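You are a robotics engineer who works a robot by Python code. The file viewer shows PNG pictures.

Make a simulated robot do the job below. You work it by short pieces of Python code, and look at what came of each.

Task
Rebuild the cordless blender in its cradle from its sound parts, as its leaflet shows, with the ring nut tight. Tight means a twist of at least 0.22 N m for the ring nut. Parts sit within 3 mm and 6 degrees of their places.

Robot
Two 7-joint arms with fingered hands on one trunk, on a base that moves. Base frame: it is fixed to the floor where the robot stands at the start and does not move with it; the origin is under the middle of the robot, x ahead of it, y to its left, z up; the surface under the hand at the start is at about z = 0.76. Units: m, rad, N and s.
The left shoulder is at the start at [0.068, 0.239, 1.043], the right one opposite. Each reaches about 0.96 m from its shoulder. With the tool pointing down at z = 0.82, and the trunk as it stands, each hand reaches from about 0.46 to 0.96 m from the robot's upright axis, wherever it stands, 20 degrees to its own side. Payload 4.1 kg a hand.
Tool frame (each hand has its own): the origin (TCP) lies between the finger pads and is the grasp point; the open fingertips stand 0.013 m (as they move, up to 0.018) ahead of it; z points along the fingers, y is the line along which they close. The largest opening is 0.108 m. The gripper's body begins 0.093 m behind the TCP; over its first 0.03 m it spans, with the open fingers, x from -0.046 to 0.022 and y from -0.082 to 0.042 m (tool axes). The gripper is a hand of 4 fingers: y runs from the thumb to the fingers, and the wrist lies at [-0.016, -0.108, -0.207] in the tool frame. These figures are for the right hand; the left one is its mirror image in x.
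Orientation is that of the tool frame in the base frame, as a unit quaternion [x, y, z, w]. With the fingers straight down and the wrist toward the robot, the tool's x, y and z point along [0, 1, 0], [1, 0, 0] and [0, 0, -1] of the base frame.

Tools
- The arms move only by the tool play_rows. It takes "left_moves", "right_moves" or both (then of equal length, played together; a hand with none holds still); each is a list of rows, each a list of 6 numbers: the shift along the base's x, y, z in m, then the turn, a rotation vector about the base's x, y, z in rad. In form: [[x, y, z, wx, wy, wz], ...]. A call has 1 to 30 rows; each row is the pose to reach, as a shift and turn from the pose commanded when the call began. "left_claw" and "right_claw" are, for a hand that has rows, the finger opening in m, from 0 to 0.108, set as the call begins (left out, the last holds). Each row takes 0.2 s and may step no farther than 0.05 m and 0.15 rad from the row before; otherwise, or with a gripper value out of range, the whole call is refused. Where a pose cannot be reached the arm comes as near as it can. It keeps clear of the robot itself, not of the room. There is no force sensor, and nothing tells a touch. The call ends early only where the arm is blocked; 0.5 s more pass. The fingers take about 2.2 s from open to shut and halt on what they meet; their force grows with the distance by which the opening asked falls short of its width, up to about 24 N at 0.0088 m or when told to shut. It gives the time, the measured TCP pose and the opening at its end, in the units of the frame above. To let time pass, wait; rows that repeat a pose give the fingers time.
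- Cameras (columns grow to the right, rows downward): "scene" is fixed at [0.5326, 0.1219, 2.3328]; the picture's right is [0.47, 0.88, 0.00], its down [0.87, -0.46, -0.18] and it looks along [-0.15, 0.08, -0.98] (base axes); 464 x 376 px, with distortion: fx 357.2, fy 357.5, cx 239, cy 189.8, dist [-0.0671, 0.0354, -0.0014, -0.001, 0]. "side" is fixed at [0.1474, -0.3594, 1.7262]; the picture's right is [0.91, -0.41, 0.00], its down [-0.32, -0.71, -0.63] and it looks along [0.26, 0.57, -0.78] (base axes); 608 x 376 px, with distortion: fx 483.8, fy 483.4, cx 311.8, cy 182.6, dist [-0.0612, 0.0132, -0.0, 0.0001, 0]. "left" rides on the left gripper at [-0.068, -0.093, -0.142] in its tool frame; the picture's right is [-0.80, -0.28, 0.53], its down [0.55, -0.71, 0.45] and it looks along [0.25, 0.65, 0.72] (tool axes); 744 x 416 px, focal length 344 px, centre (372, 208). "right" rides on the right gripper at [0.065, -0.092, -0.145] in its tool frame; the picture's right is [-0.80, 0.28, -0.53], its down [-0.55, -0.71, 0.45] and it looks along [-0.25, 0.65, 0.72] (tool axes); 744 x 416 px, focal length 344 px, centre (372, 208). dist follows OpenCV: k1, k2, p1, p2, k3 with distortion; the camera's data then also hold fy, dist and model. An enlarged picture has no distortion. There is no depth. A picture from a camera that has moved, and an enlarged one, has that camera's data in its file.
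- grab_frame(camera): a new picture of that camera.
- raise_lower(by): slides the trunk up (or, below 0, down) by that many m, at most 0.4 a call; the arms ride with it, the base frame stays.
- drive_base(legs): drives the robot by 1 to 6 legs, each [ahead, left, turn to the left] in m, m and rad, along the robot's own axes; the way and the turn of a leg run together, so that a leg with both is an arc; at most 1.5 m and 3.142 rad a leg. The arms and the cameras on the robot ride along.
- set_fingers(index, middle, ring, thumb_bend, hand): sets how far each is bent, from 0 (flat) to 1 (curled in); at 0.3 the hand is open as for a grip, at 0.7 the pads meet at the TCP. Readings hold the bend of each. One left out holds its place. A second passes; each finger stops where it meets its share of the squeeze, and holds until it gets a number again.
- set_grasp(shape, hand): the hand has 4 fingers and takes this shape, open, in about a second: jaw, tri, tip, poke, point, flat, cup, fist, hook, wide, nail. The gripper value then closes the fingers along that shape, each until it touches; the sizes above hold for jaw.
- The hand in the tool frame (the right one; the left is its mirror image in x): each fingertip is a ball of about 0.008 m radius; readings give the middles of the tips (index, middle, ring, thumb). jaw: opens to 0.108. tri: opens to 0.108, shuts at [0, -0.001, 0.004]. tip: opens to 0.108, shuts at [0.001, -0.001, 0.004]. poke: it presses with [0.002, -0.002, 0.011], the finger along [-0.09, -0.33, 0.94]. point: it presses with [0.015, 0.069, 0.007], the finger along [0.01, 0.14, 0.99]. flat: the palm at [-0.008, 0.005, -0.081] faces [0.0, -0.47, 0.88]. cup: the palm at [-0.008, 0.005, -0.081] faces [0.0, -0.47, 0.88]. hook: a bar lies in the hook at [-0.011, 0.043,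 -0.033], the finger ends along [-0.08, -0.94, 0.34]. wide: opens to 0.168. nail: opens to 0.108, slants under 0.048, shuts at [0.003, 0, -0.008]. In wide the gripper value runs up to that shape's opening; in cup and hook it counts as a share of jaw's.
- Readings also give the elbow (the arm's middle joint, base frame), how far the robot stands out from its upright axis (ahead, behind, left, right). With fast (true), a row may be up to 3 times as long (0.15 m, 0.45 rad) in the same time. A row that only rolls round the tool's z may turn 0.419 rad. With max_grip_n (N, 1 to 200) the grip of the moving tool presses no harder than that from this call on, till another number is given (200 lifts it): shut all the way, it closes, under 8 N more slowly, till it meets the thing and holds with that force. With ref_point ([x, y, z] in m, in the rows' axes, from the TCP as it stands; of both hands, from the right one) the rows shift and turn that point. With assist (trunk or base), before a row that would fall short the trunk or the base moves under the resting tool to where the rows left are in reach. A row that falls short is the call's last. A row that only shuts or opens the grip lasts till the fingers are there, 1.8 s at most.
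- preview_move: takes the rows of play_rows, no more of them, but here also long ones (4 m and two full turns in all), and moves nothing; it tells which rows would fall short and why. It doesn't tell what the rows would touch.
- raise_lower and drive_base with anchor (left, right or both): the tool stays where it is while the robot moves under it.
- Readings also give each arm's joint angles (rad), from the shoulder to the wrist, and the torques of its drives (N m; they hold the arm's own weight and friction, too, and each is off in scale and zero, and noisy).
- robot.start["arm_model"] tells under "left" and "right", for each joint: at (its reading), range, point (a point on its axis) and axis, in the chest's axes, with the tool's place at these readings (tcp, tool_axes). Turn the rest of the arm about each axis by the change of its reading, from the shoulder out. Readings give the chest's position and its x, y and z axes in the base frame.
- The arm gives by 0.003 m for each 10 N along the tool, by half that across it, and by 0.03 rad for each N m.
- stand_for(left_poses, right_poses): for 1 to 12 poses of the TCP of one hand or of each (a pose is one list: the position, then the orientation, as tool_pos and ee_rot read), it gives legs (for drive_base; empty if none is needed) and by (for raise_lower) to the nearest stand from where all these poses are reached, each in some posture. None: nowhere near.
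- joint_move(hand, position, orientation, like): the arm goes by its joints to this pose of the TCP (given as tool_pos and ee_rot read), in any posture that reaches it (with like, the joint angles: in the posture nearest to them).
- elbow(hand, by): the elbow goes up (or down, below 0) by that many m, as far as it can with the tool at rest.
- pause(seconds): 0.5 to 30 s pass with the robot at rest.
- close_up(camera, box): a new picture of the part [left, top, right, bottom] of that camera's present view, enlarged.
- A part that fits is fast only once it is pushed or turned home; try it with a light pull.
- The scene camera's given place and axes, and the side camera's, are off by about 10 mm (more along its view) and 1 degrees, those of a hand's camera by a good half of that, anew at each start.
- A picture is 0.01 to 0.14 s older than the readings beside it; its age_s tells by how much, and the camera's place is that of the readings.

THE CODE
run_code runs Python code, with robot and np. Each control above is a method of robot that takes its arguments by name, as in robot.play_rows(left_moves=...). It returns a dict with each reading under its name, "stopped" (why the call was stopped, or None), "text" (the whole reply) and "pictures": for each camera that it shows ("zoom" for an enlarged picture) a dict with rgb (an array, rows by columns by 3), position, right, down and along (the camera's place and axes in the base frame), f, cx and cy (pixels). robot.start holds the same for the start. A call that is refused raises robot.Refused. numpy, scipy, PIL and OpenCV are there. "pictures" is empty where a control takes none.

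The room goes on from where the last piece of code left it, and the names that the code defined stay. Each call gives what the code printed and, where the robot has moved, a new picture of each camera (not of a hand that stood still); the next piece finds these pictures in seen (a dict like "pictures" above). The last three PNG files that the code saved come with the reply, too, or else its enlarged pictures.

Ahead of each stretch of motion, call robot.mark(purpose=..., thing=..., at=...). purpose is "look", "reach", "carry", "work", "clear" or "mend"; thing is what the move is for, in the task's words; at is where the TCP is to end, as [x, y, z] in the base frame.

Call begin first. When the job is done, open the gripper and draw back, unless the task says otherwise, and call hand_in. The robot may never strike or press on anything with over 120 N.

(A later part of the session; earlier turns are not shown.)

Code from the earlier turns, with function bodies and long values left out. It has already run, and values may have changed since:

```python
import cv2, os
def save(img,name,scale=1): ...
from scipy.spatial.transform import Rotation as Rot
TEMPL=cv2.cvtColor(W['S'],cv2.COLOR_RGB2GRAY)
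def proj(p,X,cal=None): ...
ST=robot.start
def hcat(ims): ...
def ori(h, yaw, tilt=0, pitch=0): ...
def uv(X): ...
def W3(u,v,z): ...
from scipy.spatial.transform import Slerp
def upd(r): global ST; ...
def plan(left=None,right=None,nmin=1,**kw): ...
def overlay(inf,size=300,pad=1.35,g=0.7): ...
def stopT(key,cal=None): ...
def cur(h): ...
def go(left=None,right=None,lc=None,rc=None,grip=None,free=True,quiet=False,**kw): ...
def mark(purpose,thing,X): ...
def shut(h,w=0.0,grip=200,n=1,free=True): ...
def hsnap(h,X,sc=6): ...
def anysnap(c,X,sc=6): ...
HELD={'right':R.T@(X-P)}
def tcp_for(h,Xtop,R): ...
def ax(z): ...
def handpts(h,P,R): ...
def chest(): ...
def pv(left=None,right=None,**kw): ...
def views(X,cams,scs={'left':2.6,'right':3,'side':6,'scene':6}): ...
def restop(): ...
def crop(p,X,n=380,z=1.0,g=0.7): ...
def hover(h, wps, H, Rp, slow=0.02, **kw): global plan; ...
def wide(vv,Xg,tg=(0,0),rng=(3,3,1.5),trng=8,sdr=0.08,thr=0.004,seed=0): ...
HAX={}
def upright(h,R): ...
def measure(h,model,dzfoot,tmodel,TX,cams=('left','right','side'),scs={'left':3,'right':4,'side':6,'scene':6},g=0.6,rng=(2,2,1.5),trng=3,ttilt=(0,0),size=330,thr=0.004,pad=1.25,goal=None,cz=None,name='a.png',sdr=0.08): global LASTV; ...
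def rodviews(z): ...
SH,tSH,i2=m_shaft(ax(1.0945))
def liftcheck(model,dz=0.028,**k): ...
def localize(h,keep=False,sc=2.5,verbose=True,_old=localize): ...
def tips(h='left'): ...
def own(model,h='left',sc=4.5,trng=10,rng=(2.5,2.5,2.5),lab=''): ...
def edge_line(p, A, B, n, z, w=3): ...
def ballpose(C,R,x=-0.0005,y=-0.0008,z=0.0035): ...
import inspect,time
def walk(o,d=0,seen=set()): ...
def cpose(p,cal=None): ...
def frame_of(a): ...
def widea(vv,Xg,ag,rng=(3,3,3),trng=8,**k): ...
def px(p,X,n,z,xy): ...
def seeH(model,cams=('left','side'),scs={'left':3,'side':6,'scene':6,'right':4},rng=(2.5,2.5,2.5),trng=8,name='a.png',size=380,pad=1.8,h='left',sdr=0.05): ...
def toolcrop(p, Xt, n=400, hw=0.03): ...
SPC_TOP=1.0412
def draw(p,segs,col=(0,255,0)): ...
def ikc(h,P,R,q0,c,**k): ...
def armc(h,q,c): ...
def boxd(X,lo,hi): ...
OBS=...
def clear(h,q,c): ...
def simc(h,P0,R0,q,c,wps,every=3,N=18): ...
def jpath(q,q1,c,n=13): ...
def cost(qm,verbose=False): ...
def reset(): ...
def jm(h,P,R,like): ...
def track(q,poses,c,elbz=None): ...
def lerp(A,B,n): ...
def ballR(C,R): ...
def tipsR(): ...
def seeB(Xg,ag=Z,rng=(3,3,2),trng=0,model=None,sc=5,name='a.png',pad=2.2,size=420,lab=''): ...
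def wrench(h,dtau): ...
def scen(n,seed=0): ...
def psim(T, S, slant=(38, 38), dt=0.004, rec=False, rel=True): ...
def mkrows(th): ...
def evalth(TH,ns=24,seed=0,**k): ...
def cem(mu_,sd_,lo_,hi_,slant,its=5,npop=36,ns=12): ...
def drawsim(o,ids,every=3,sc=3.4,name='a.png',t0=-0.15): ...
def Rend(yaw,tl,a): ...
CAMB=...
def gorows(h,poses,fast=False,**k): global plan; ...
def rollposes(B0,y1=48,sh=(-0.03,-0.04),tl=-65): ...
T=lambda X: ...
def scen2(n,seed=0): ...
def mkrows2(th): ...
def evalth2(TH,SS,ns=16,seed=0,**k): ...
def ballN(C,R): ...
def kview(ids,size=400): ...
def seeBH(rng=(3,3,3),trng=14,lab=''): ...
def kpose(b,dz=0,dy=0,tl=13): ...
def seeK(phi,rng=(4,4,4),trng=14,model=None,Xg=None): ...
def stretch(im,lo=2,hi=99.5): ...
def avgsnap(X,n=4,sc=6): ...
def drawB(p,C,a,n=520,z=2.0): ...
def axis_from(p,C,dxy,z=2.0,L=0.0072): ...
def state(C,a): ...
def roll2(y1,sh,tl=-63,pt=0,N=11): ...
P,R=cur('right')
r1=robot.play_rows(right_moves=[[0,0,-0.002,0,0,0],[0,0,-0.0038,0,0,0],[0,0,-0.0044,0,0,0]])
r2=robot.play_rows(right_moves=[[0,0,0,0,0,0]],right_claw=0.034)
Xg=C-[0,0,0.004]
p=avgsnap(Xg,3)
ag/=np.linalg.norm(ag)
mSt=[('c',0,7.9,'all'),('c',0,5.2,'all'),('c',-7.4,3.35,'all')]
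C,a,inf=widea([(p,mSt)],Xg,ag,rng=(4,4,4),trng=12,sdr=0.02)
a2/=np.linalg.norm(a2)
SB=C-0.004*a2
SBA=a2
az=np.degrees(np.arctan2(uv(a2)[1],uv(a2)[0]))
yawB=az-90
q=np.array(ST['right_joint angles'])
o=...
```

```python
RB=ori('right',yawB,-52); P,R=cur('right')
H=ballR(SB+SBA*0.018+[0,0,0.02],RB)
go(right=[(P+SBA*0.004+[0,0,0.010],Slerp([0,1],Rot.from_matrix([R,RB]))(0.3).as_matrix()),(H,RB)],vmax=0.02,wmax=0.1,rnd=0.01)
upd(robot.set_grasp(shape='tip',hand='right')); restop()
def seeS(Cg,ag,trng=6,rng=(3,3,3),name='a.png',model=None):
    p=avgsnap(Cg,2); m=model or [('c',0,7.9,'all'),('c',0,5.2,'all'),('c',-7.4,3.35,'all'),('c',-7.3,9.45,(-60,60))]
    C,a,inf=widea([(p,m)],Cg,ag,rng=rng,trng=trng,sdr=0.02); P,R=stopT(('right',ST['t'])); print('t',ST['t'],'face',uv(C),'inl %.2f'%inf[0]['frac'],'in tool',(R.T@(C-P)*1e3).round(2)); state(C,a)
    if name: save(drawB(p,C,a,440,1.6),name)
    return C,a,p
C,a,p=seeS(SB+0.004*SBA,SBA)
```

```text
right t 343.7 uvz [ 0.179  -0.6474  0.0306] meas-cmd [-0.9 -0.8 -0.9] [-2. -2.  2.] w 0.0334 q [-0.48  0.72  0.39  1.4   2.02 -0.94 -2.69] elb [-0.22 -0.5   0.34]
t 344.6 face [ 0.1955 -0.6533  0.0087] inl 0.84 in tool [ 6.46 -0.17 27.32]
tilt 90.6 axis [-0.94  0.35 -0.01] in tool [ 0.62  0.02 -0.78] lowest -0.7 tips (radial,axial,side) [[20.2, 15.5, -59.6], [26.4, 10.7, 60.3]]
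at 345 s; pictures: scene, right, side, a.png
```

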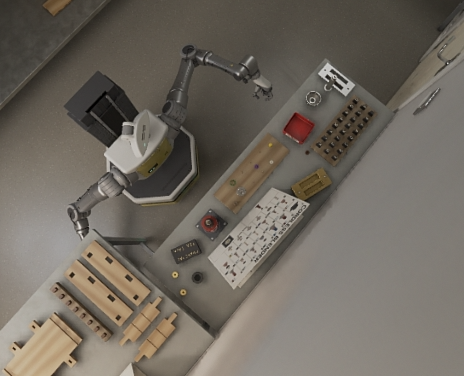

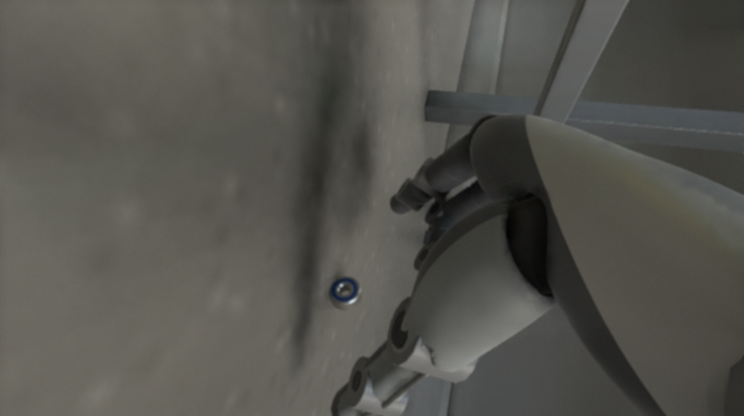

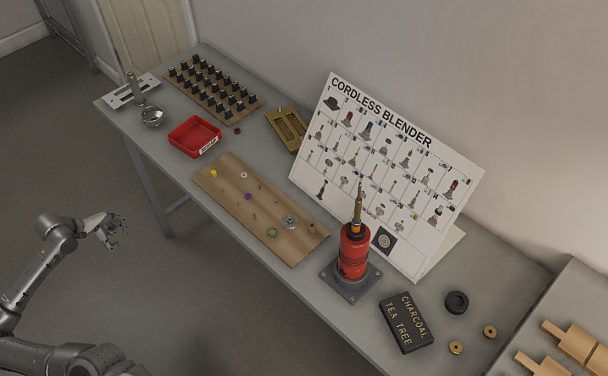

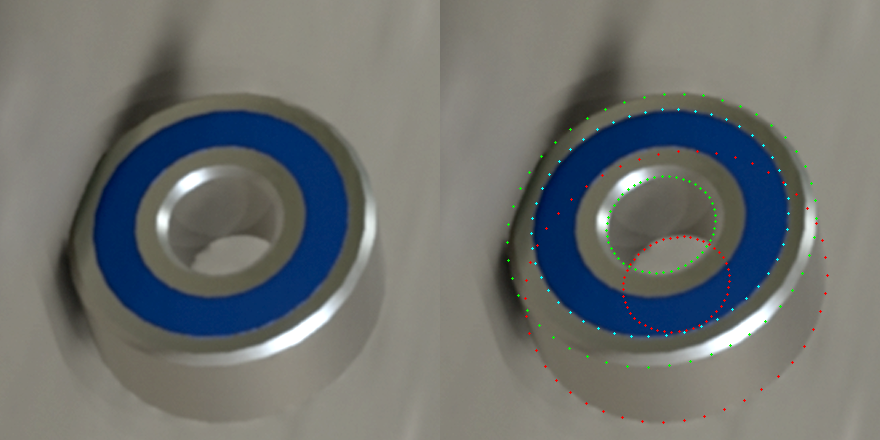

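```python
SBA=a*[1,1,0]; SBA/=np.linalg.norm(SBA); SB=C-0.004*SBA; yawB=np.degrees(np.arctan2(uv(SBA)[1],uv(SBA)[0]))-90; RB=ori('right',yawB,-52)
G=ballR(np.r_[(SB-0.0008*SBA)[:2],0.0068],RB); P,R=cur('right')
ss=[0.03,0.08,0.15,0.24,0.35,0.48,0.62,0.76,0.87,0.95,1.0]
mark('reach','second bearing',G)
gorows('right',[(np.r_[P[:2]+(G-P)[:2]*min(1,1.6*s),P[2]+(G[2]-P[2])*s],RB) for s in ss],rc=0.027,free=False); tipsR()
C,a,p=seeS(C,SBA,trng=3)
```

```text
right t 347.3 uvz [ 0.1979 -0.6532  0.0093] meas-cmd [ 0.1  1.3 -0.2] [-2. -3.  6.] w 0.0269 q [-0.4   0.71  0.38  1.3   1.99 -0.94 -2.72] elb [-0.19 -0.5   0.33]
   tips [0.0, 0.0186, 0.0038] [-0.0009, -0.0218, 0.0022] dist 0.0404 w 0.0269 bend [0.61, 0.93, 0.95, 0.59]
t 347.3 face [ 0.1955 -0.6523  0.0076] inl 0.83 in tool [ 2.44 -1.18 -0.92]
tilt 90.5 axis [-0.94  0.35 -0.01] in tool [ 0.62  0.01 -0.78] lowest -1.8 tips (radial,axial,side) [[-1.1, -5.0, -19.8], [0.7, -4.8, 20.6]]
at 347 s; pictures: scene, right, side, a.png
```

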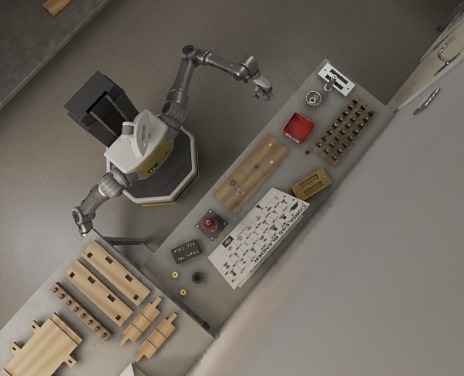

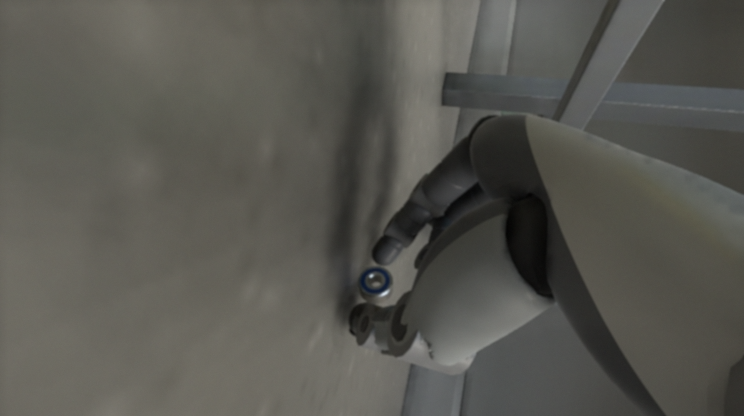

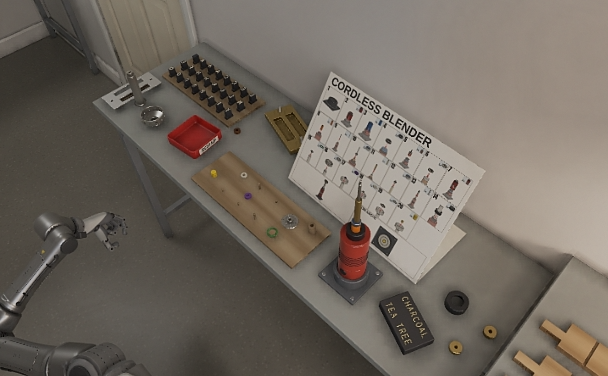

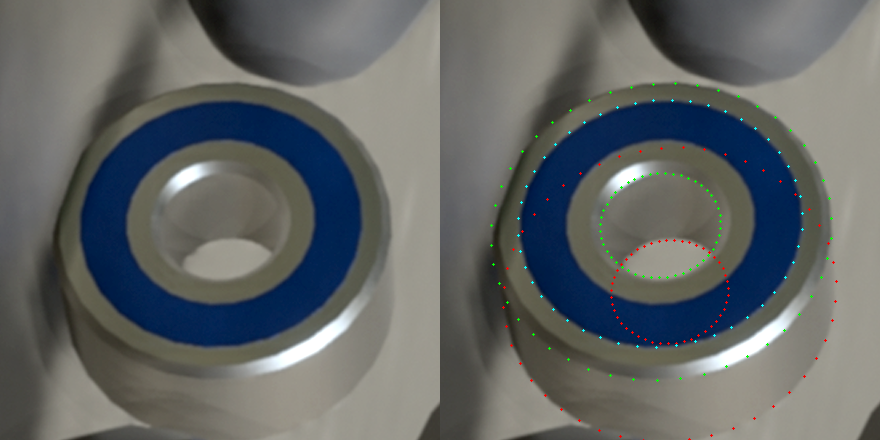

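```python
shut('right',0.0,grip=6,n=3,free=False); tipsR()
def holdR(lab='',name='a.png',trng=4,rng=(1.5,1.5,1.5)):
    P,R=stopT(('right',ST['t'])); C,a,p=seeS(P+R@HELD['right'],R@HAX['right'],trng=trng,rng=rng,name=name); HELD['right']=R.T@(C-P); HAX['right']=R.T@a
    o,Rc=cpose(p); d=Rc.T@(C-o); print('   image pos mm at 175:',(d[:2]/d[2]*175).round(2)); return C,a,p
P,R=stopT(('right',ST['t'])); HELD['right']=R.T@(C-P); HAX['right']=R.T@a
C,a,p=holdR(rng=(3,3,3))
mark('carry','second bearing',ax(1.045))
P,R=cur('right'); go(right=[(P+[0,0,0.012],R)],vmax=0.004,v0=0.003,v1=0.003,nmin=4); tipsR(); C,a,p=holdR()
```

```text
right t 349.0 uvz [ 0.1979 -0.6532  0.0093] meas-cmd [0.5 2.3 1.2] [ 4. -6.  2.] w 0.0107 q [-0.4   0.7   0.38  1.31  2.   -0.94 -2.72] elb [-0.2  -0.5   0.33]
   tips [0.0005, 0.0143, 0.0056] [-0.0002, -0.0158, 0.0034] dist 0.0301 w 0.0107 bend [0.64, 0.96, 0.98, 0.65]
t 349.0 face [ 0.1971 -0.6498  0.0088] inl 0.73 in tool [ 2.3   0.58 -0.2 ]
tilt 90.2 axis [-0.93  0.36 -0.  ] in tool [ 0.61  0.02 -0.79] lowest -0.7 tips (radial,axial,side) [[-2.1, -5.5, -13.8], [-0.3, -4.6, 16.3]]
   image pos mm at 175: [ 1.8  35.64]
right t 350.1 uvz [ 0.1978 -0.6524  0.0212] meas-cmd [-0.2  1.6 -0.1] [-1. -2. -1.] w 0.0095 q [-0.43  0.73  0.36  1.35  2.01 -0.91 -2.69] elb [-0.2  -0.5   0.33]
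   tips [0.0012, 0.0141, 0.0066] [-0.0002, -0.0158, 0.0034] dist 0.0299 w 0.0095 bend [0.63, 0.98, 1.0, 0.64]
t 350.1 face [ 0.1965 -0.6517  0.0192] inl 0.79 in tool [2.53 0.24 0.06]
tilt 89.9 axis [-0.93  0.37  0.  ] in tool [ 0.61  0.02 -0.79] lowest 9.7 tips (radial,axial,side) [[-3.0, -5.6, -14.0], [0.1, -4.7, 15.9]]
   image pos mm at 175: [ 1.4  35.89]
at 350 s; pictures: scene, right, side, a.png
```

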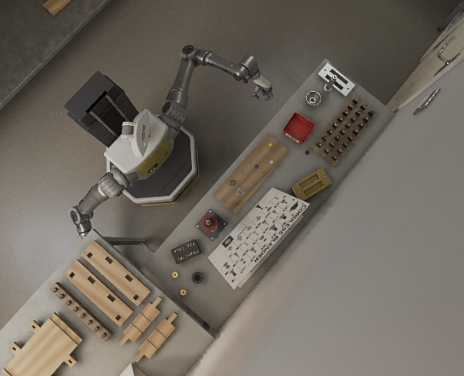

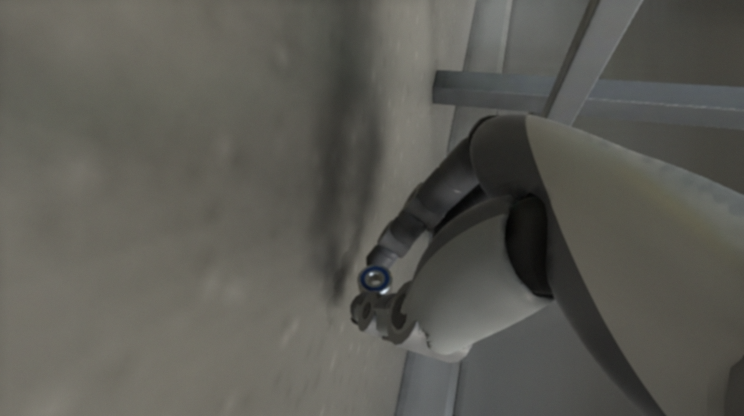

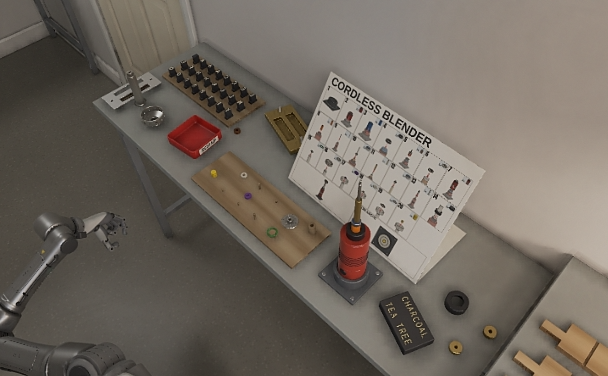

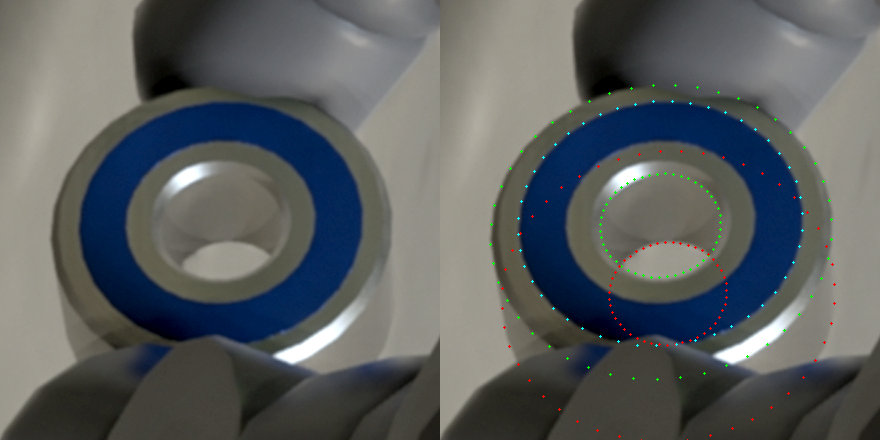

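```python
c1=chest()[0]; q=np.array(ST['right_joint angles'])
wA=[(W3(0.13,-0.70,0.05),ori('right',50,-30)),(W3(0.02,-0.78,0.10),ori('right',10,0))]
P,R,q=simc('right',*cur('right'),q,c1,wA,every=6)
wB=[(W3(-0.03,-0.86,0.30),ori('right',-15,15)),(W3(-0.04,-0.90,0.48),ori('right',-25,25,15))]
P,R,q=simc('right',P,R,q,c1,wB,every=6)
print('raised'); c2=c1+[0,0,0.55]
wD=[(W3(0.18,-0.78,1.10),ori('right',-15,32,8)),(W3(0.38,-0.45,1.14),ori('right',8,38,0)),(ax(1.14),ori('right',28,38)),(ax(1.045),ori('right',28,38))]
P,R,q=simc('right',P+[0,0,0.55],R,q,c2,wD,every=3,N=24)
```

```text
5 [ 0.14 -0.7   0.05] e0.000 m0.56 [-0.6  0.9  0.3  1.5  1.8 -0.7 -2. ] {'leg': 0.228, 'str': 0.239, 'top': 0.264, 'bench': 0.419, 'back': 0.277, 'stack': 0.539, 'leaf': 0.666} elb [-0.24 -0.53  0.4 ] wr [-0.01 -0.72  0.23]
11 [ 0.06 -0.75  0.08] e0.000 m0.45 [-0.7  1.   0.4  1.5  1.9 -0.8 -1.5] {'leg': 0.252, 'str': 0.288, 'top': 0.265, 'bench': 0.421, 'back': 0.26, 'stack': 0.54, 'leaf': 0.667} elb [-0.26 -0.55  0.44] wr [-0.05 -0.77  0.28]
17 [ 0.02 -0.78  0.1 ] e0.000 m0.42 [-0.7  1.   0.5  1.3  1.9 -0.9 -1.2] {'leg': 0.252, 'str': 0.326, 'top': 0.265, 'bench': 0.421, 'back': 0.261, 'stack': 0.54, 'leaf': 0.668} elb [-0.26 -0.56  0.46] wr [-0.08 -0.81  0.31]
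5 [-0.01 -0.83  0.22] e0.000 m0.28 [-0.9  1.1  0.8  1.3  2.  -1.1 -0.9] {'leg': 0.255, 'str': 0.384, 'top': 0.263, 'bench': 0.423, 'back': 0.245, 'stack': 0.541, 'leaf': 0.669} elb [-0.28 -0.57  0.51] wr [-0.13 -0.87  0.42]
11 [-0.03 -0.88  0.38] e0.000 m0.23 [-0.9  1.2  1.2  1.1  2.  -1.4 -0.7] {'leg': 0.254, 'str': 0.48, 'top': 0.247, 'bench': 0.423, 'back': 0.248, 'stack': 0.542, 'leaf': 0.67} elb [-0.27 -0.58  0.55] wr [-0.19 -0.91  0.56]
17 [-0.04 -0.9   0.48] e0.000 m0.27 [-0.9  1.2  1.4  0.9  2.  -1.5 -0.6] {'leg': 0.25, 'str': 0.484, 'top': 0.256, 'bench': 0.423, 'back': 0.266, 'stack': 0.541, 'leaf': 0.669} elb [-0.25 -0.59  0.57] wr [-0.22 -0.93  0.63]
raised
2 [ 0.06 -0.84  1.06] e0.000 m0.34 [-0.8  1.2  1.4  1.2  2.  -1.5 -0.3] {'leg': 0.378, 'str': 0.961, 'top': 0.173, 'bench': 0.552, 'back': 0.352, 'stack': 0.519, 'leaf': 0.66} elb [-0.24 -0.6   1.11] wr [-0.11 -0.9   1.21]
5 [ 0.19 -0.77  1.1 ] e0.000 m0.47 [-0.7  1.4  1.2  1.4  2.  -1.4 -0. ] {'leg': 0.37, 'str': 0.97, 'top': 0.211, 'bench': 0.493, 'back': 0.408, 'stack': 0.517, 'leaf': 0.658} elb [-0.18 -0.62  1.13] wr [ 0.03 -0.86  1.25]
8 [ 0.27 -0.64  1.12] e0.000 m0.54 [-0.6  1.5  1.1  1.7  2.1 -1.3  0.2] {'leg': 0.342, 'str': 0.953, 'top': 0.227, 'bench': 0.403, 'back': 0.439, 'stack': 0.516, 'leaf': 0.53} elb [-0.15 -0.62  1.14] wr [ 0.13 -0.76  1.27]
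11 [ 0.34 -0.51  1.13] e0.000 m0.60 [-0.5  1.7  0.8  1.8  2.3 -1.1  0.3] {'leg': 0.352, 'str': 0.954, 'top': 0.243, 'bench': 0.357, 'back': 0.494, 'stack': 0.408, 'leaf': 0.384} elb [-0.09 -0.62  1.21] wr [ 0.24 -0.65  1.29]
14 [ 0.39 -0.37  1.14] e0.000 m0.27 [-0.6  2.1  0.7  1.8  2.6 -0.8  0.2] {'leg': 0.387, 'str': 0.962, 'top': 0.254, 'bench': 0.35, 'back': 0.493, 'stack': 0.264, 'leaf': 0.255} elb [-0.02 -0.58  1.32] wr [ 0.32 -0.53  1.29]
17 [ 0.41 -0.21  1.14] e0.000 m0.14 [-0.8  2.4  0.9  1.9  2.7 -0.6  0.2] {'leg': 0.397, 'str': 0.982, 'top': 0.318, 'bench': 0.35, 'back': 0.491, 'stack': 0.116, 'leaf': 0.178} elb [ 0.06 -0.52  1.37] wr [ 0.36 -0.38  1.29]
20 [ 0.43 -0.08  1.13] e0.002 m0.00 [-1.1  2.6  1.4  1.9  2.4 -0.5  0.5] {'leg': 0.398, 'str': 1.008, 'top': 0.35, 'bench': 0.338, 'back': 0.49, 'stack': 0.028, 'leaf': 0.156} elb [ 0.14 -0.47  1.35] wr [ 0.4  -0.25  1.28]
23 [ 0.43 -0.08  1.04] e0.019 m0.00 [-1.2  2.6  1.2  2.   2.2 -0.3  0.6] {'leg': 0.394, 'str': 0.933, 'top': 0.335, 'bench': 0.261, 'back': 0.49, 'stack': 0.0, 'leaf': 0.134} elb [ 0.15 -0.47  1.33] wr [ 0.38 -0.26  1.2 ]
at 350 s; pictures: none, as the robot has not moved
```

```python
wA=[(W3(0.13,-0.70,0.045),ori('right',52,-30)),(W3(0.03,-0.77,0.07),ori('right',15,5))]
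pv(right=wA,vmax=0.03,wmax=0.11); go(right=wA,vmax=0.03,wmax=0.11,v0=0.005,acc=0.007); tipsR(); C,a,p=holdR()
```

```text
15 rows: ['every row is in reach']
right t 353.9 uvz [ 0.0301 -0.7688  0.0701] meas-cmd [0.1 1.2 0.1] [ 3. -3.  1.] w 0.0091 q [-0.6   1.12  0.24  1.11  2.15 -0.96 -1.4 ] elb [-0.21 -0.58  0.47]
   tips [-0.0006, 0.0142, 0.0056] [-0.0002, -0.0158, 0.0034] dist 0.0300 w 0.0091 bend [0.63, 0.97, 0.99, 0.65]
t 353.9 face [ 0.0295 -0.7667  0.0701] inl 0.74 in tool [2.23 0.01 0.21]
tilt 32.9 axis [-0.12  0.53  0.84] in tool [ 0.61  0.03 -0.79] lowest 58.2 tips (radial,axial,side) [[-1.6, -5.6, -14.3], [0.5, -4.4, 15.7]]
   image pos mm at 175: [ 1.48 36.25]
at 354 s; pictures: scene, right, side, a.png
```

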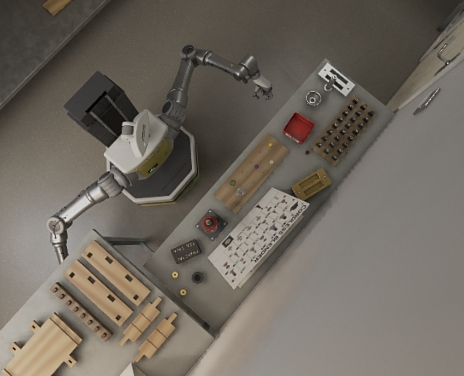

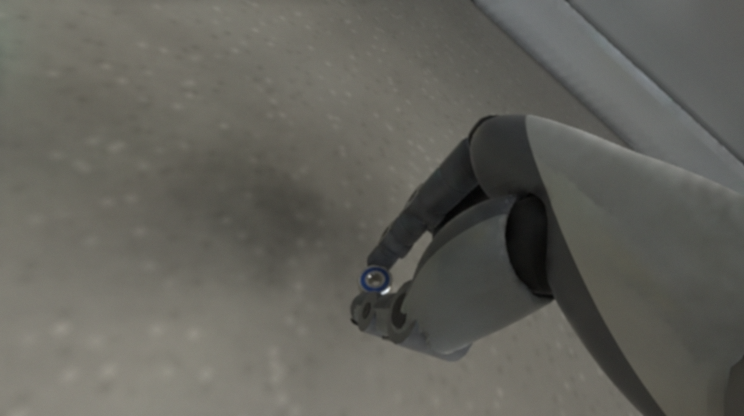

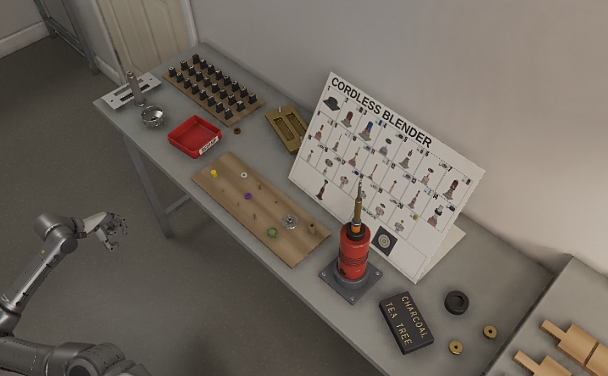

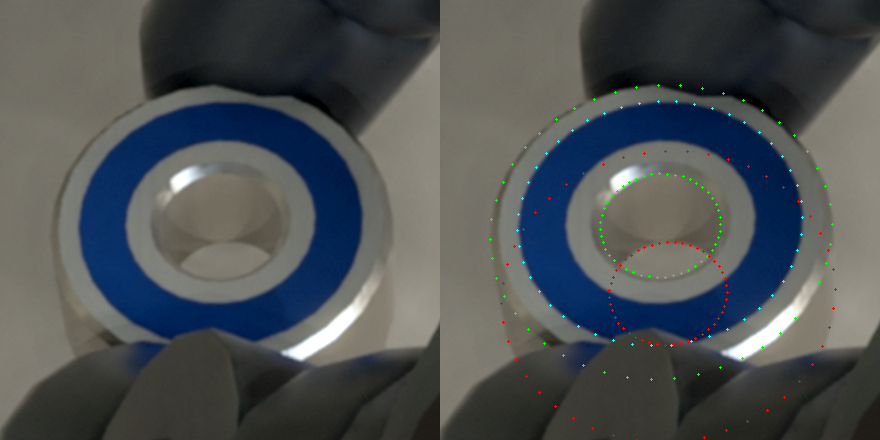

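```python
wB=[(W3(-0.02,-0.82,0.25),ori('right',-5,18,5)),(W3(-0.035,-0.87,0.49),ori('right',-22,28,14))]
pv(right=wB,vmax=0.04); go(right=wB,vmax=0.04,v0=0.008,acc=0.008); tipsR()
P,R=cur('right'); hp=handpts('right',P,R); print('max u of hand',max(uv(x)[0] for x in hp),'elbow',uv(ST['right_elbow']))
C,a,p=holdR()
if ST['right_width']>0.006 and max(uv(x)[0] for x in hp)<0.05:
    upd(robot.raise_lower(by=0.3)); 
    if not ST['stopped']: upd(robot.raise_lower(by=0.25))
    reset(); print(ST['t'],uv(chest()[0]),uv(cur('right')[0]),ST['right_joint angles']); tipsR(); C,a,p=holdR()
```

```text
14 rows: ['every row is in reach']
right t 358.4 uvz [-0.0339 -0.8703  0.488 ] meas-cmd [ 1.1 -0.4 -2. ] [-2.  5.  3.] w 0.01 q [-0.88  1.2   1.48  1.    2.02 -1.6  -0.51] elb [-0.26 -0.59  0.56]
   tips [0.0006, 0.014, 0.005] [-0.0002, -0.0158, 0.0034] dist 0.0298 w 0.01 bend [0.64, 0.97, 0.99, 0.65]
max u of hand 0.033796583483835935 elbow [-0.2567 -0.5874  0.5611]
t 358.4 face [-0.033  -0.8686  0.4888] inl 0.73 in tool [2.1  0.39 0.25]
tilt 16.5 axis [-0.15  0.24  0.96] in tool [ 0.61  0.   -0.79] lowest 478.5 tips (radial,axial,side) [[10.3, -4.6, -9.1], [-13.4, -4.0, 9.1]]
   image pos mm at 175: [ 1.67 36.02]
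366.9 [-0.1522 -0.0041  1.1429] [-0.0337 -0.8701  1.038 ] [-0.873, 1.192, 1.471, 1.0, 2.014, -1.6, -0.506]
   tips [0.0006, 0.014, 0.005] [-0.0002, -0.0158, 0.0034] dist 0.0298 w 0.01 bend [0.64, 0.97, 0.99, 0.65]
t 366.9 face [-0.0326 -0.8684  1.0386] inl 0.74 in tool [1.97 0.56 0.52]
tilt 16.5 axis [-0.16  0.23  0.96] in tool [ 0.6  0.  -0.8] lowest 1028.2 tips (radial,axial,side) [[10.6, -4.4, -8.4], [-14.0, -3.7, 8.5]]
   image pos mm at 175: [ 1.67 36.02]
at 367 s; pictures: scene, right, left, side, a.png
```

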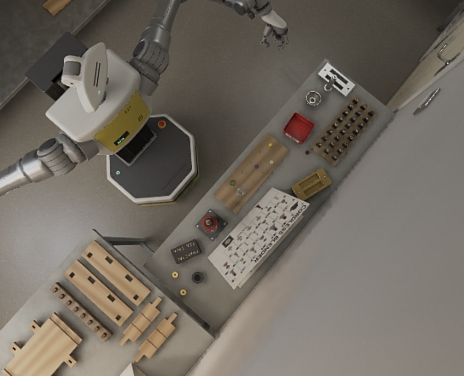

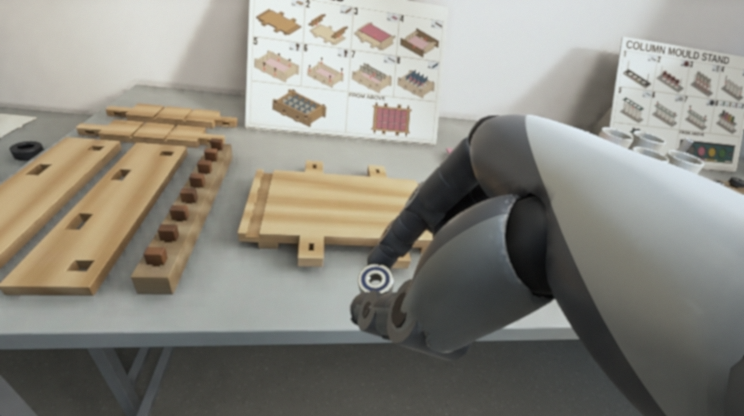

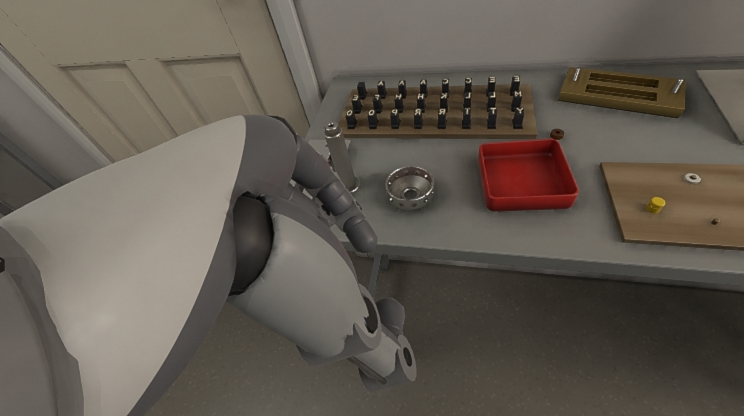

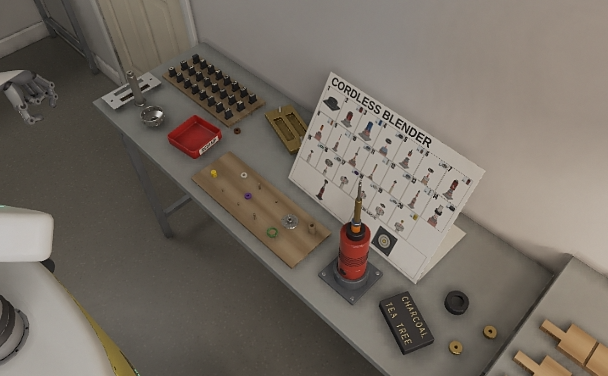

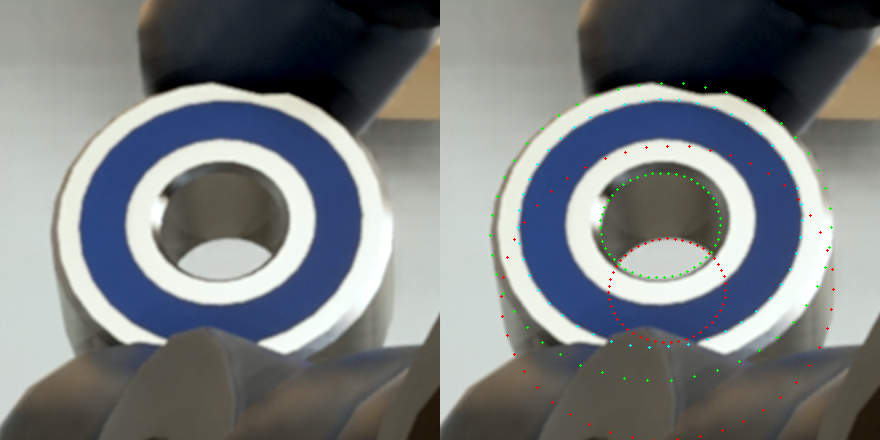

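```python
c2=chest()[0]; q=np.array(ST['right_joint angles'])
for yaw in(10,25,40):
    Rp=upright('right',ori('right',yaw,37)); H=tcp_for('right',SH+[0,0,0.008+0.007],Rp)
    wD=[(W3(0.17,-0.78,1.09),ori('right',-15,33,8)),(W3(0.37,-0.47,1.13),ori('right',0.3*yaw,37,0)),(H+W3(0,-0.06,0.035),Rp),(H+[0,0,0.03],Rp),(H,Rp),(H-[0,0,0.065],Rp)]
    print(yaw,np.degrees(Rot.from_matrix(ori('right',yaw,37).T@Rp).as_rotvec()).round(1)); pv(right=wD)
print(robot.preview_move(**plan(right=wD))['text'])
```

```text
10 [-0.1  0.1 -0.1]
30 rows: ['every row is in reach']
25 [-0.1  0.1 -0.1]
30 rows: ['every row is in reach']
40 [-0.1  0.1 -0.1]
30 rows: ['every row is in reach']
every row is in reach
right fingertips at the last pose, as now bent (base frame): [[0.431, 0.099, 1.042], [0.463, 0.062, 1.086], [0.479, 0.05, 1.082], [0.418, 0.071, 1.043]]
at 367 s; pictures: scene, side
```

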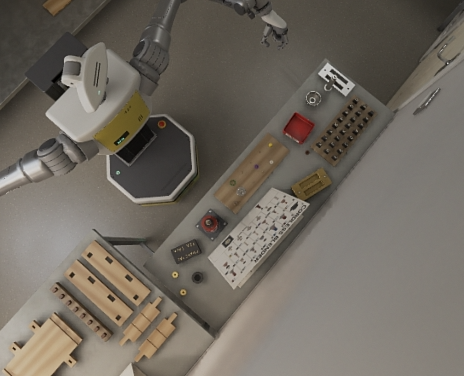

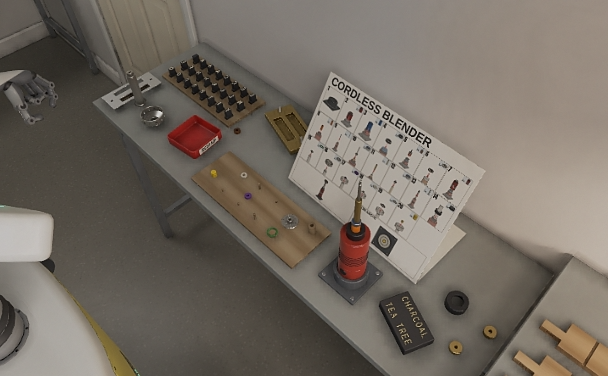

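```python
Rp=upright('right',ori('right',38,37)); H=tcp_for('right',SH+[0,0,0.008+0.007],Rp)
mark('carry','second bearing',tcp_for('right',ax(1.0485),Rp))
hover('right',[(W3(0.17,-0.77,1.09),ori('right',-13,33,8)),(W3(0.37,-0.45,1.13),ori('right',13,37,0)),(H+W3(-0.005,-0.07,0.032),Rp)],H,Rp,slow=0.012,vmax=0.044,v0=0.008,acc=0.009,rnd=0.03); tipsR()
localize('right'); P,R=stopT(('right',ST['t'])); Xg=P+R@HELD['right']; print(uv(Xg-SH)*1e3)
vs=views(Xg-[0,0,0.012],('right','side','scene'),{'right':3,'side':6,'scene':6})
save(hcat([crop(vs['right'],Xg-[0,0,0.012],400,1.2),crop(vs['side'],Xg-[0,0,0.012],400,1.8),crop(vs['scene'],Xg,400,3.5)]),'a.png')
```

```text
right t 374.5 uvz [ 0.4294 -0.0748  1.1096] meas-cmd [-0.1  2.   0.4] [-8. -2. -4.] w 0.0093 q [ 1.13  1.   -0.59  2.    1.77 -1.17  0.76] elb [ 0.23 -0.49  1.12]
   tips [0.0006, 0.014, 0.005] [-0.0002, -0.0158, 0.0034] dist 0.0298 w 0.0093 bend [0.64, 0.97, 0.99, 0.65]
Traceback (most recent call last):
  File "code94", line 3, in localize
    return _old(h,keep,sc,verbose)
  File "code41", line 5, in localize
    H,ms=refine_leaflet(p,leafH(p),24)
         ~~~~~~~~~~~~~~^^^^^^^^^^^^^^^
  File "code7", line 32, in refine_leaflet
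    ms=match_leaflet(p,H,srch=s,thr=0.6 if s>8 else 0.75)
  File "code7", line 15, in match_leaflet
    w=cv2.warpPerspective(g,H,(TW+60,TH+60),flags=cv2.INTER_CUBIC)
cv2.error: OpenCV(4.12.0) :-1: error: (-5:Bad argument) in function 'warpPerspective'
> Overload resolution failed:
>  - Can't parse 'dsize'. Sequence item with index 1 has a wrong type
>  - Can't parse 'dsize'. Sequence item with index 1 has a wrong type
at 375 s; pictures: scene, right, side, 2391_zoom.png, 2392_zoom.png, 2393_zoom.png
```

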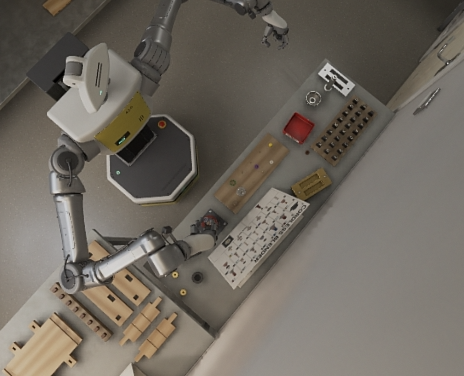

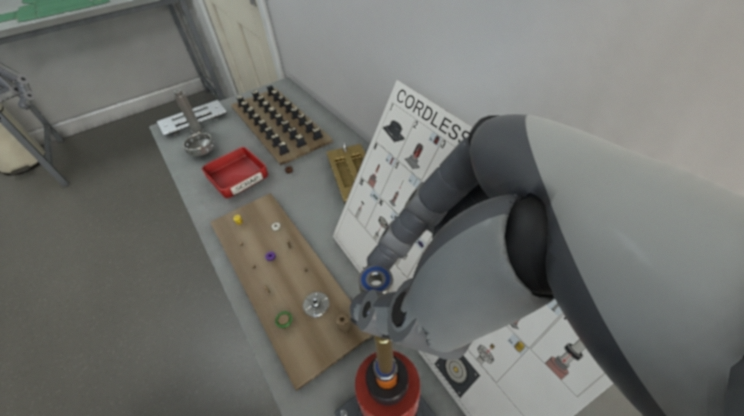

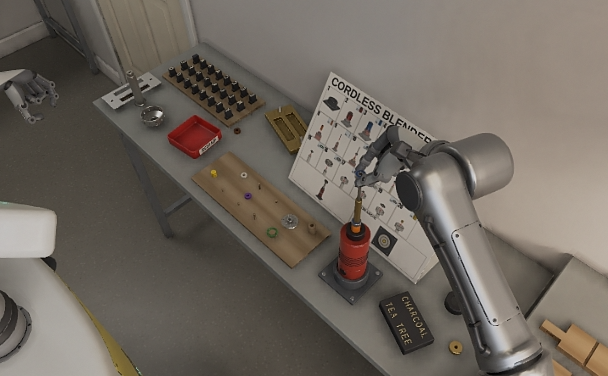

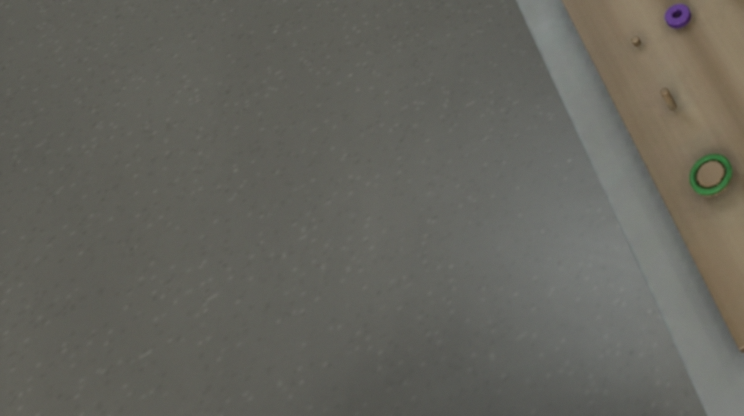

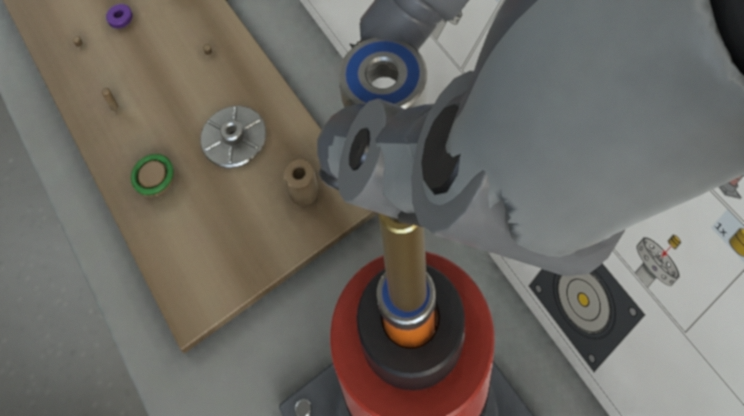

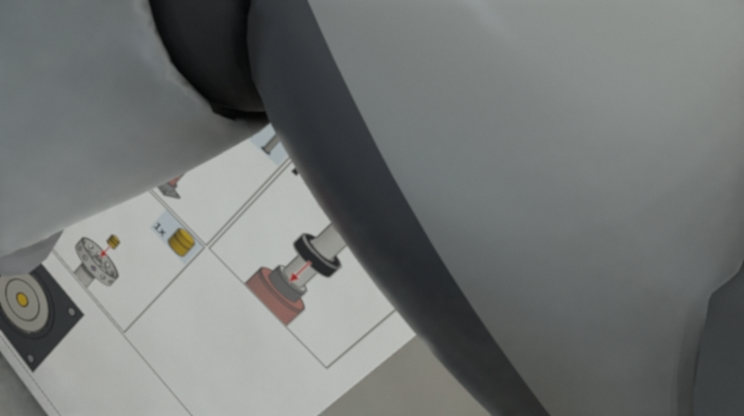

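```python
import types,builtins
def names(co):
    s=set(co.co_names)
    for c_ in co.co_consts:
        if isinstance(c_,types.CodeType): s|=names(c_)
    return s
used={}
oldf=[(k,v) for k,v in globals().items() if inspect.isfunction(v) and v.__code__.co_filename.startswith('code') and int(v.__code__.co_filename[4:])<110]+[('loc_old',localize.__defaults__[-1])]
import dis
for k,v in oldf:
    def gl(co):
        s={i.argval for i in dis.get_instructions(co) if i.opname=='LOAD_GLOBAL'}
        for c_ in co.co_consts:
            if isinstance(c_,types.CodeType): s|=gl(c_)
        return s
    for n_ in gl(v.__code__):
        if n_ in globals() and not callable(globals()[n_]) and not isinstance(globals()[n_],types.ModuleType): used.setdefault(n_,[]).append(k)
for n_,v in used.items(): x=globals()[n_]; print(n_,type(x).__name__,getattr(x,'shape',''),v[:5])
save(np.zeros((8,8,3)),'a.png')
```

```text
robot Robot <function Robot.__getattr__.<locals>.call at 0x7f503d3c00e0> ['zoom', 'prev', 'go', 'frame', 'mark']
V ndarray (3,) ['uv', 'W3', 'observers']
U ndarray (3,) ['uv', 'W3', 'observers']
Hs ndarray (3, 3) ['Hfrom']
tpts list  ['match_leaflet']
TEMPL ndarray (1000, 1500) ['match_leaflet']
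TW int  ['match_leaflet']
TH ndarray (48, 8) ['match_leaflet']
TIPS list  ['BA']
LEAF list  ['BA', 'add_leaf', 'rekey', 'loc_old']
PTS dict  ['BA', 'at', 'marks', 'add_circ']
STOP dict  ['BA', 'go', 'new_stop', 'stopT', 'truepose']
CAMS list  ['BA']
LP ndarray (9,) ['BA', 'leafcrop', 'leafH', 'add_leaf', 'leafdist']
OBS dict  ['BA', 'add_circ', 'rekey']
LEVEL list  ['BA']
CAL dict  ['BA', '_cpose0', 'loc_old']
Z ndarray (3,) ['elev', 'ori', 'W3', 'aligned', 'upright']
AM dict  ['fk', 'ik', 'evalstand']
UA float64 () ['ori', 'evalstand', 'best', 'unroll']
poses dict  ['evalstand']
CMD dict  ['cur', 'go', 'sync']
ST dict  ['brief', 'go', 'snap', 'tipview', 'hsnap']
LOG list  ['go', 'nailpick']
VAR dict  ['go', 'sync']
SIZE dict  ['snap']
TOPM dict  ['add_circ']
MN dict  ['tool_from_cam', 'fakepic', 'observers', '_cpose0']
ST2 dict  ['tv_px']
TV list  ['tv_px']
CAL0 dict  ['tv_px']
HELD dict  ['tcp_for', 'held_guess', 'measure', 'grab', 'setheld']
AX ndarray (3,) ['ax', 'm_cup', 'observers']
mcup list  ['m_cup']
mside list  ['m_cup']
HANDPTS ndarray (10, 3) ['handpts']
HAX dict  ['measure', 'setheld', 'upright', 'seeheld', 'liftcheck']
mrodT list  ['m_shaft']
at 375 s; pictures: a.png
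```

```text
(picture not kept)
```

```python
import inspect
TH=TEMPL.shape[0]
BOXES=OBS; OBS={}
OBS=BOXES
p=localize('right')
P,R=stopT(('right',ST['t'])); Xg=P+R@HELD['right']; print(uv(Xg),R@HAX['right'],uv(SH))
vs=views(Xg+[0,0,-0.02],('right','side','scene'),{'right':2.5,'side':6,'scene':6})
ims=[]
for c in vs:
    im=vs[c]['rgb'].copy(); print(c,im.shape)
    for X,col in ((Xg,(255,0,0)),(SH,(0,255,0)),(ax(SPC_TOP[2] if np.ndim(SPC_TOP) else SPC_TOP),(0,0,255))):
        u=proj(vs[c],X)[0]; cv2.circle(im,(int(u[0]),int(u[1])),3,col,-1)
    ims.append(im)
save(hcat(ims),'a.png')
```

```text
localize right 92 d uvz mm [-0.2 -0.8 -0.1] [-2.3  0.1 -0.6] rms 0.23
[ 0.4285 -0.0737  1.1102] [-0.0019  0.0101  0.9999] [ 0.4288 -0.075   1.095 ]
right (416, 744, 3)
side (378, 608, 3)
scene (380, 464, 3)
at 375 s; pictures: a.png
```

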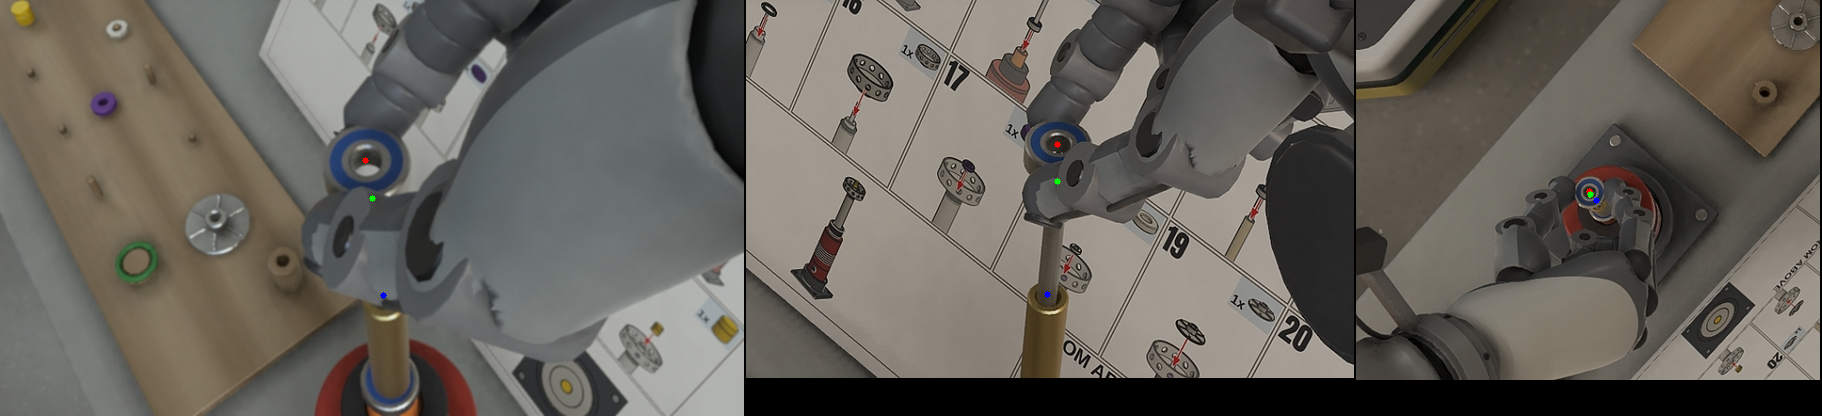

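```python
print(SPC_TOP)
zs=(1.0405-SH[2])*1e3
tm={'right':[('s',zs-30,zs-8,6.0)],'side':[('s',zs+2,-28,2.95),('s',zs-30,zs-3,6.0),('c',zs-0.3,6.0,(-100,100))],'scene':None}
mm={'right':[('c',0,7.9,'all'),('c',0,5.2,'all'),('c',-7.4,3.35,(120,240))],'side':[('c',0,7.9,(60,300)),('c',0,5.2,(60,300))],'scene':[('c',0,7.9,'all'),('c',0,5.2,'all')]}
H0,A0=HELD['right'].copy(),HAX['right'].copy()
X,t=measure('right',mm,-0.008,tm,SH,cams=('right','side','scene'),scs={'right':3.5,'side':6,'scene':6},trng=1,size=450,cz=1.075)
print(HELD['right']*1e3,HAX['right'],H0*1e3,A0)
```

```text
1.0412
  lock right [ 0.5 -0.6 -0. ] 0.86;  lock side [ 0.2 -0.3  0. ] 0.76;
held uvz [ 0.4277 -0.0742  1.112 ] tilt deg uv [ 0.32 -0.37] [('right', 0.96, [-0.17, 0.0, -0.04]), ('side', 0.81, [0.08, 0.12]), ('scene', 0.53, [0.13, -0.2])]
FOOT - TARGET mm [-1.24  0.77  8.98]  vs guess [-0.9 -0.5  1.8] [ 0.5 -0.8]
[ 3.1716 -0.4491 -0.814 ] [ 0.5912 -0.0045 -0.8065] [1.9729 0.5638 0.5186] [ 0.6035  0.0026 -0.7973]
at 375 s; pictures: a.png
```

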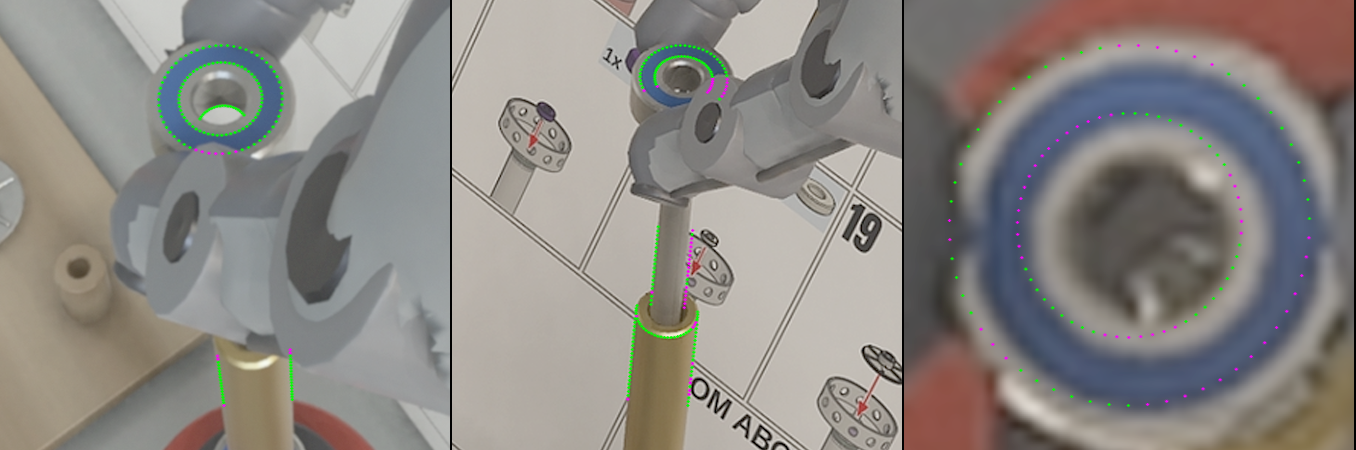

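```python
HELD['right'],HAX['right']=H0.copy(),A0.copy()
ps=anysnap('scene',Xg,6)
Xs,ts,inf=wide([(ps,mm['scene'])],Xg,(0,0),rng=(3,3,0),trng=0); print(uv(Xs),inf[0]['frac'],inf[0]['dr'])
pr=LASTV['right']
Xr,tr,inf2=wide([(pr,mm['right'])],Xg,(0,0),rng=(3,3,0),trng=0); print(uv(Xr),inf2[0]['frac'],inf2[0]['dr'])
psd=LASTV['side']
Xd,td,inf3=wide([(psd,mm['side'])],Xg,(0,0),rng=(3,3,0),trng=0); print(uv(Xd),inf3[0]['frac'],inf3[0]['dr'])
print(uv(cpose(pr)[0]),uv(cpose(psd)[0]),uv(cpose(ps)[0]))
# scene: where does the axis appear (red housing rim)
im=crop(ps,Xg,0.09,600) if False else None
im=cv2.resize(ps['rgb'],None,fx=2,fy=2,interpolation=cv2.INTER_CUBIC)
for z,r in ((0.92,0.030),(0.9484,0.0188),(1.041,0.006)):
    an=np.linspace(0,2*np.pi,60); C=ax(z); Q=C+r*np.c_[np.cos(an),np.sin(an),0*an]
    for u in proj(ps,Q): cv2.circle(im,(int(u[0]*2+.5),int(u[1]*2+.5)),1,(0,255,0),-1)
save(hcat([im,overlay(inf[0],450,1.3,0.6)]),'a.png')
```

```text
[ 0.4285 -0.0742  1.1102] 0.9576271186440678 [-0.17  0.03]
[ 0.4287 -0.0739  1.1102] 0.9565217391304348 [-0.08  0.06 -0.02]
[ 0.4293 -0.0734  1.1102] 0.85 [-0.05 -0.03]
[ 0.3785 -0.1569  1.2705] [ 0.0057 -0.3857  1.7272] [ 0.5409 -0.0782  2.342 ]
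at 375 s; pictures: a.png
```

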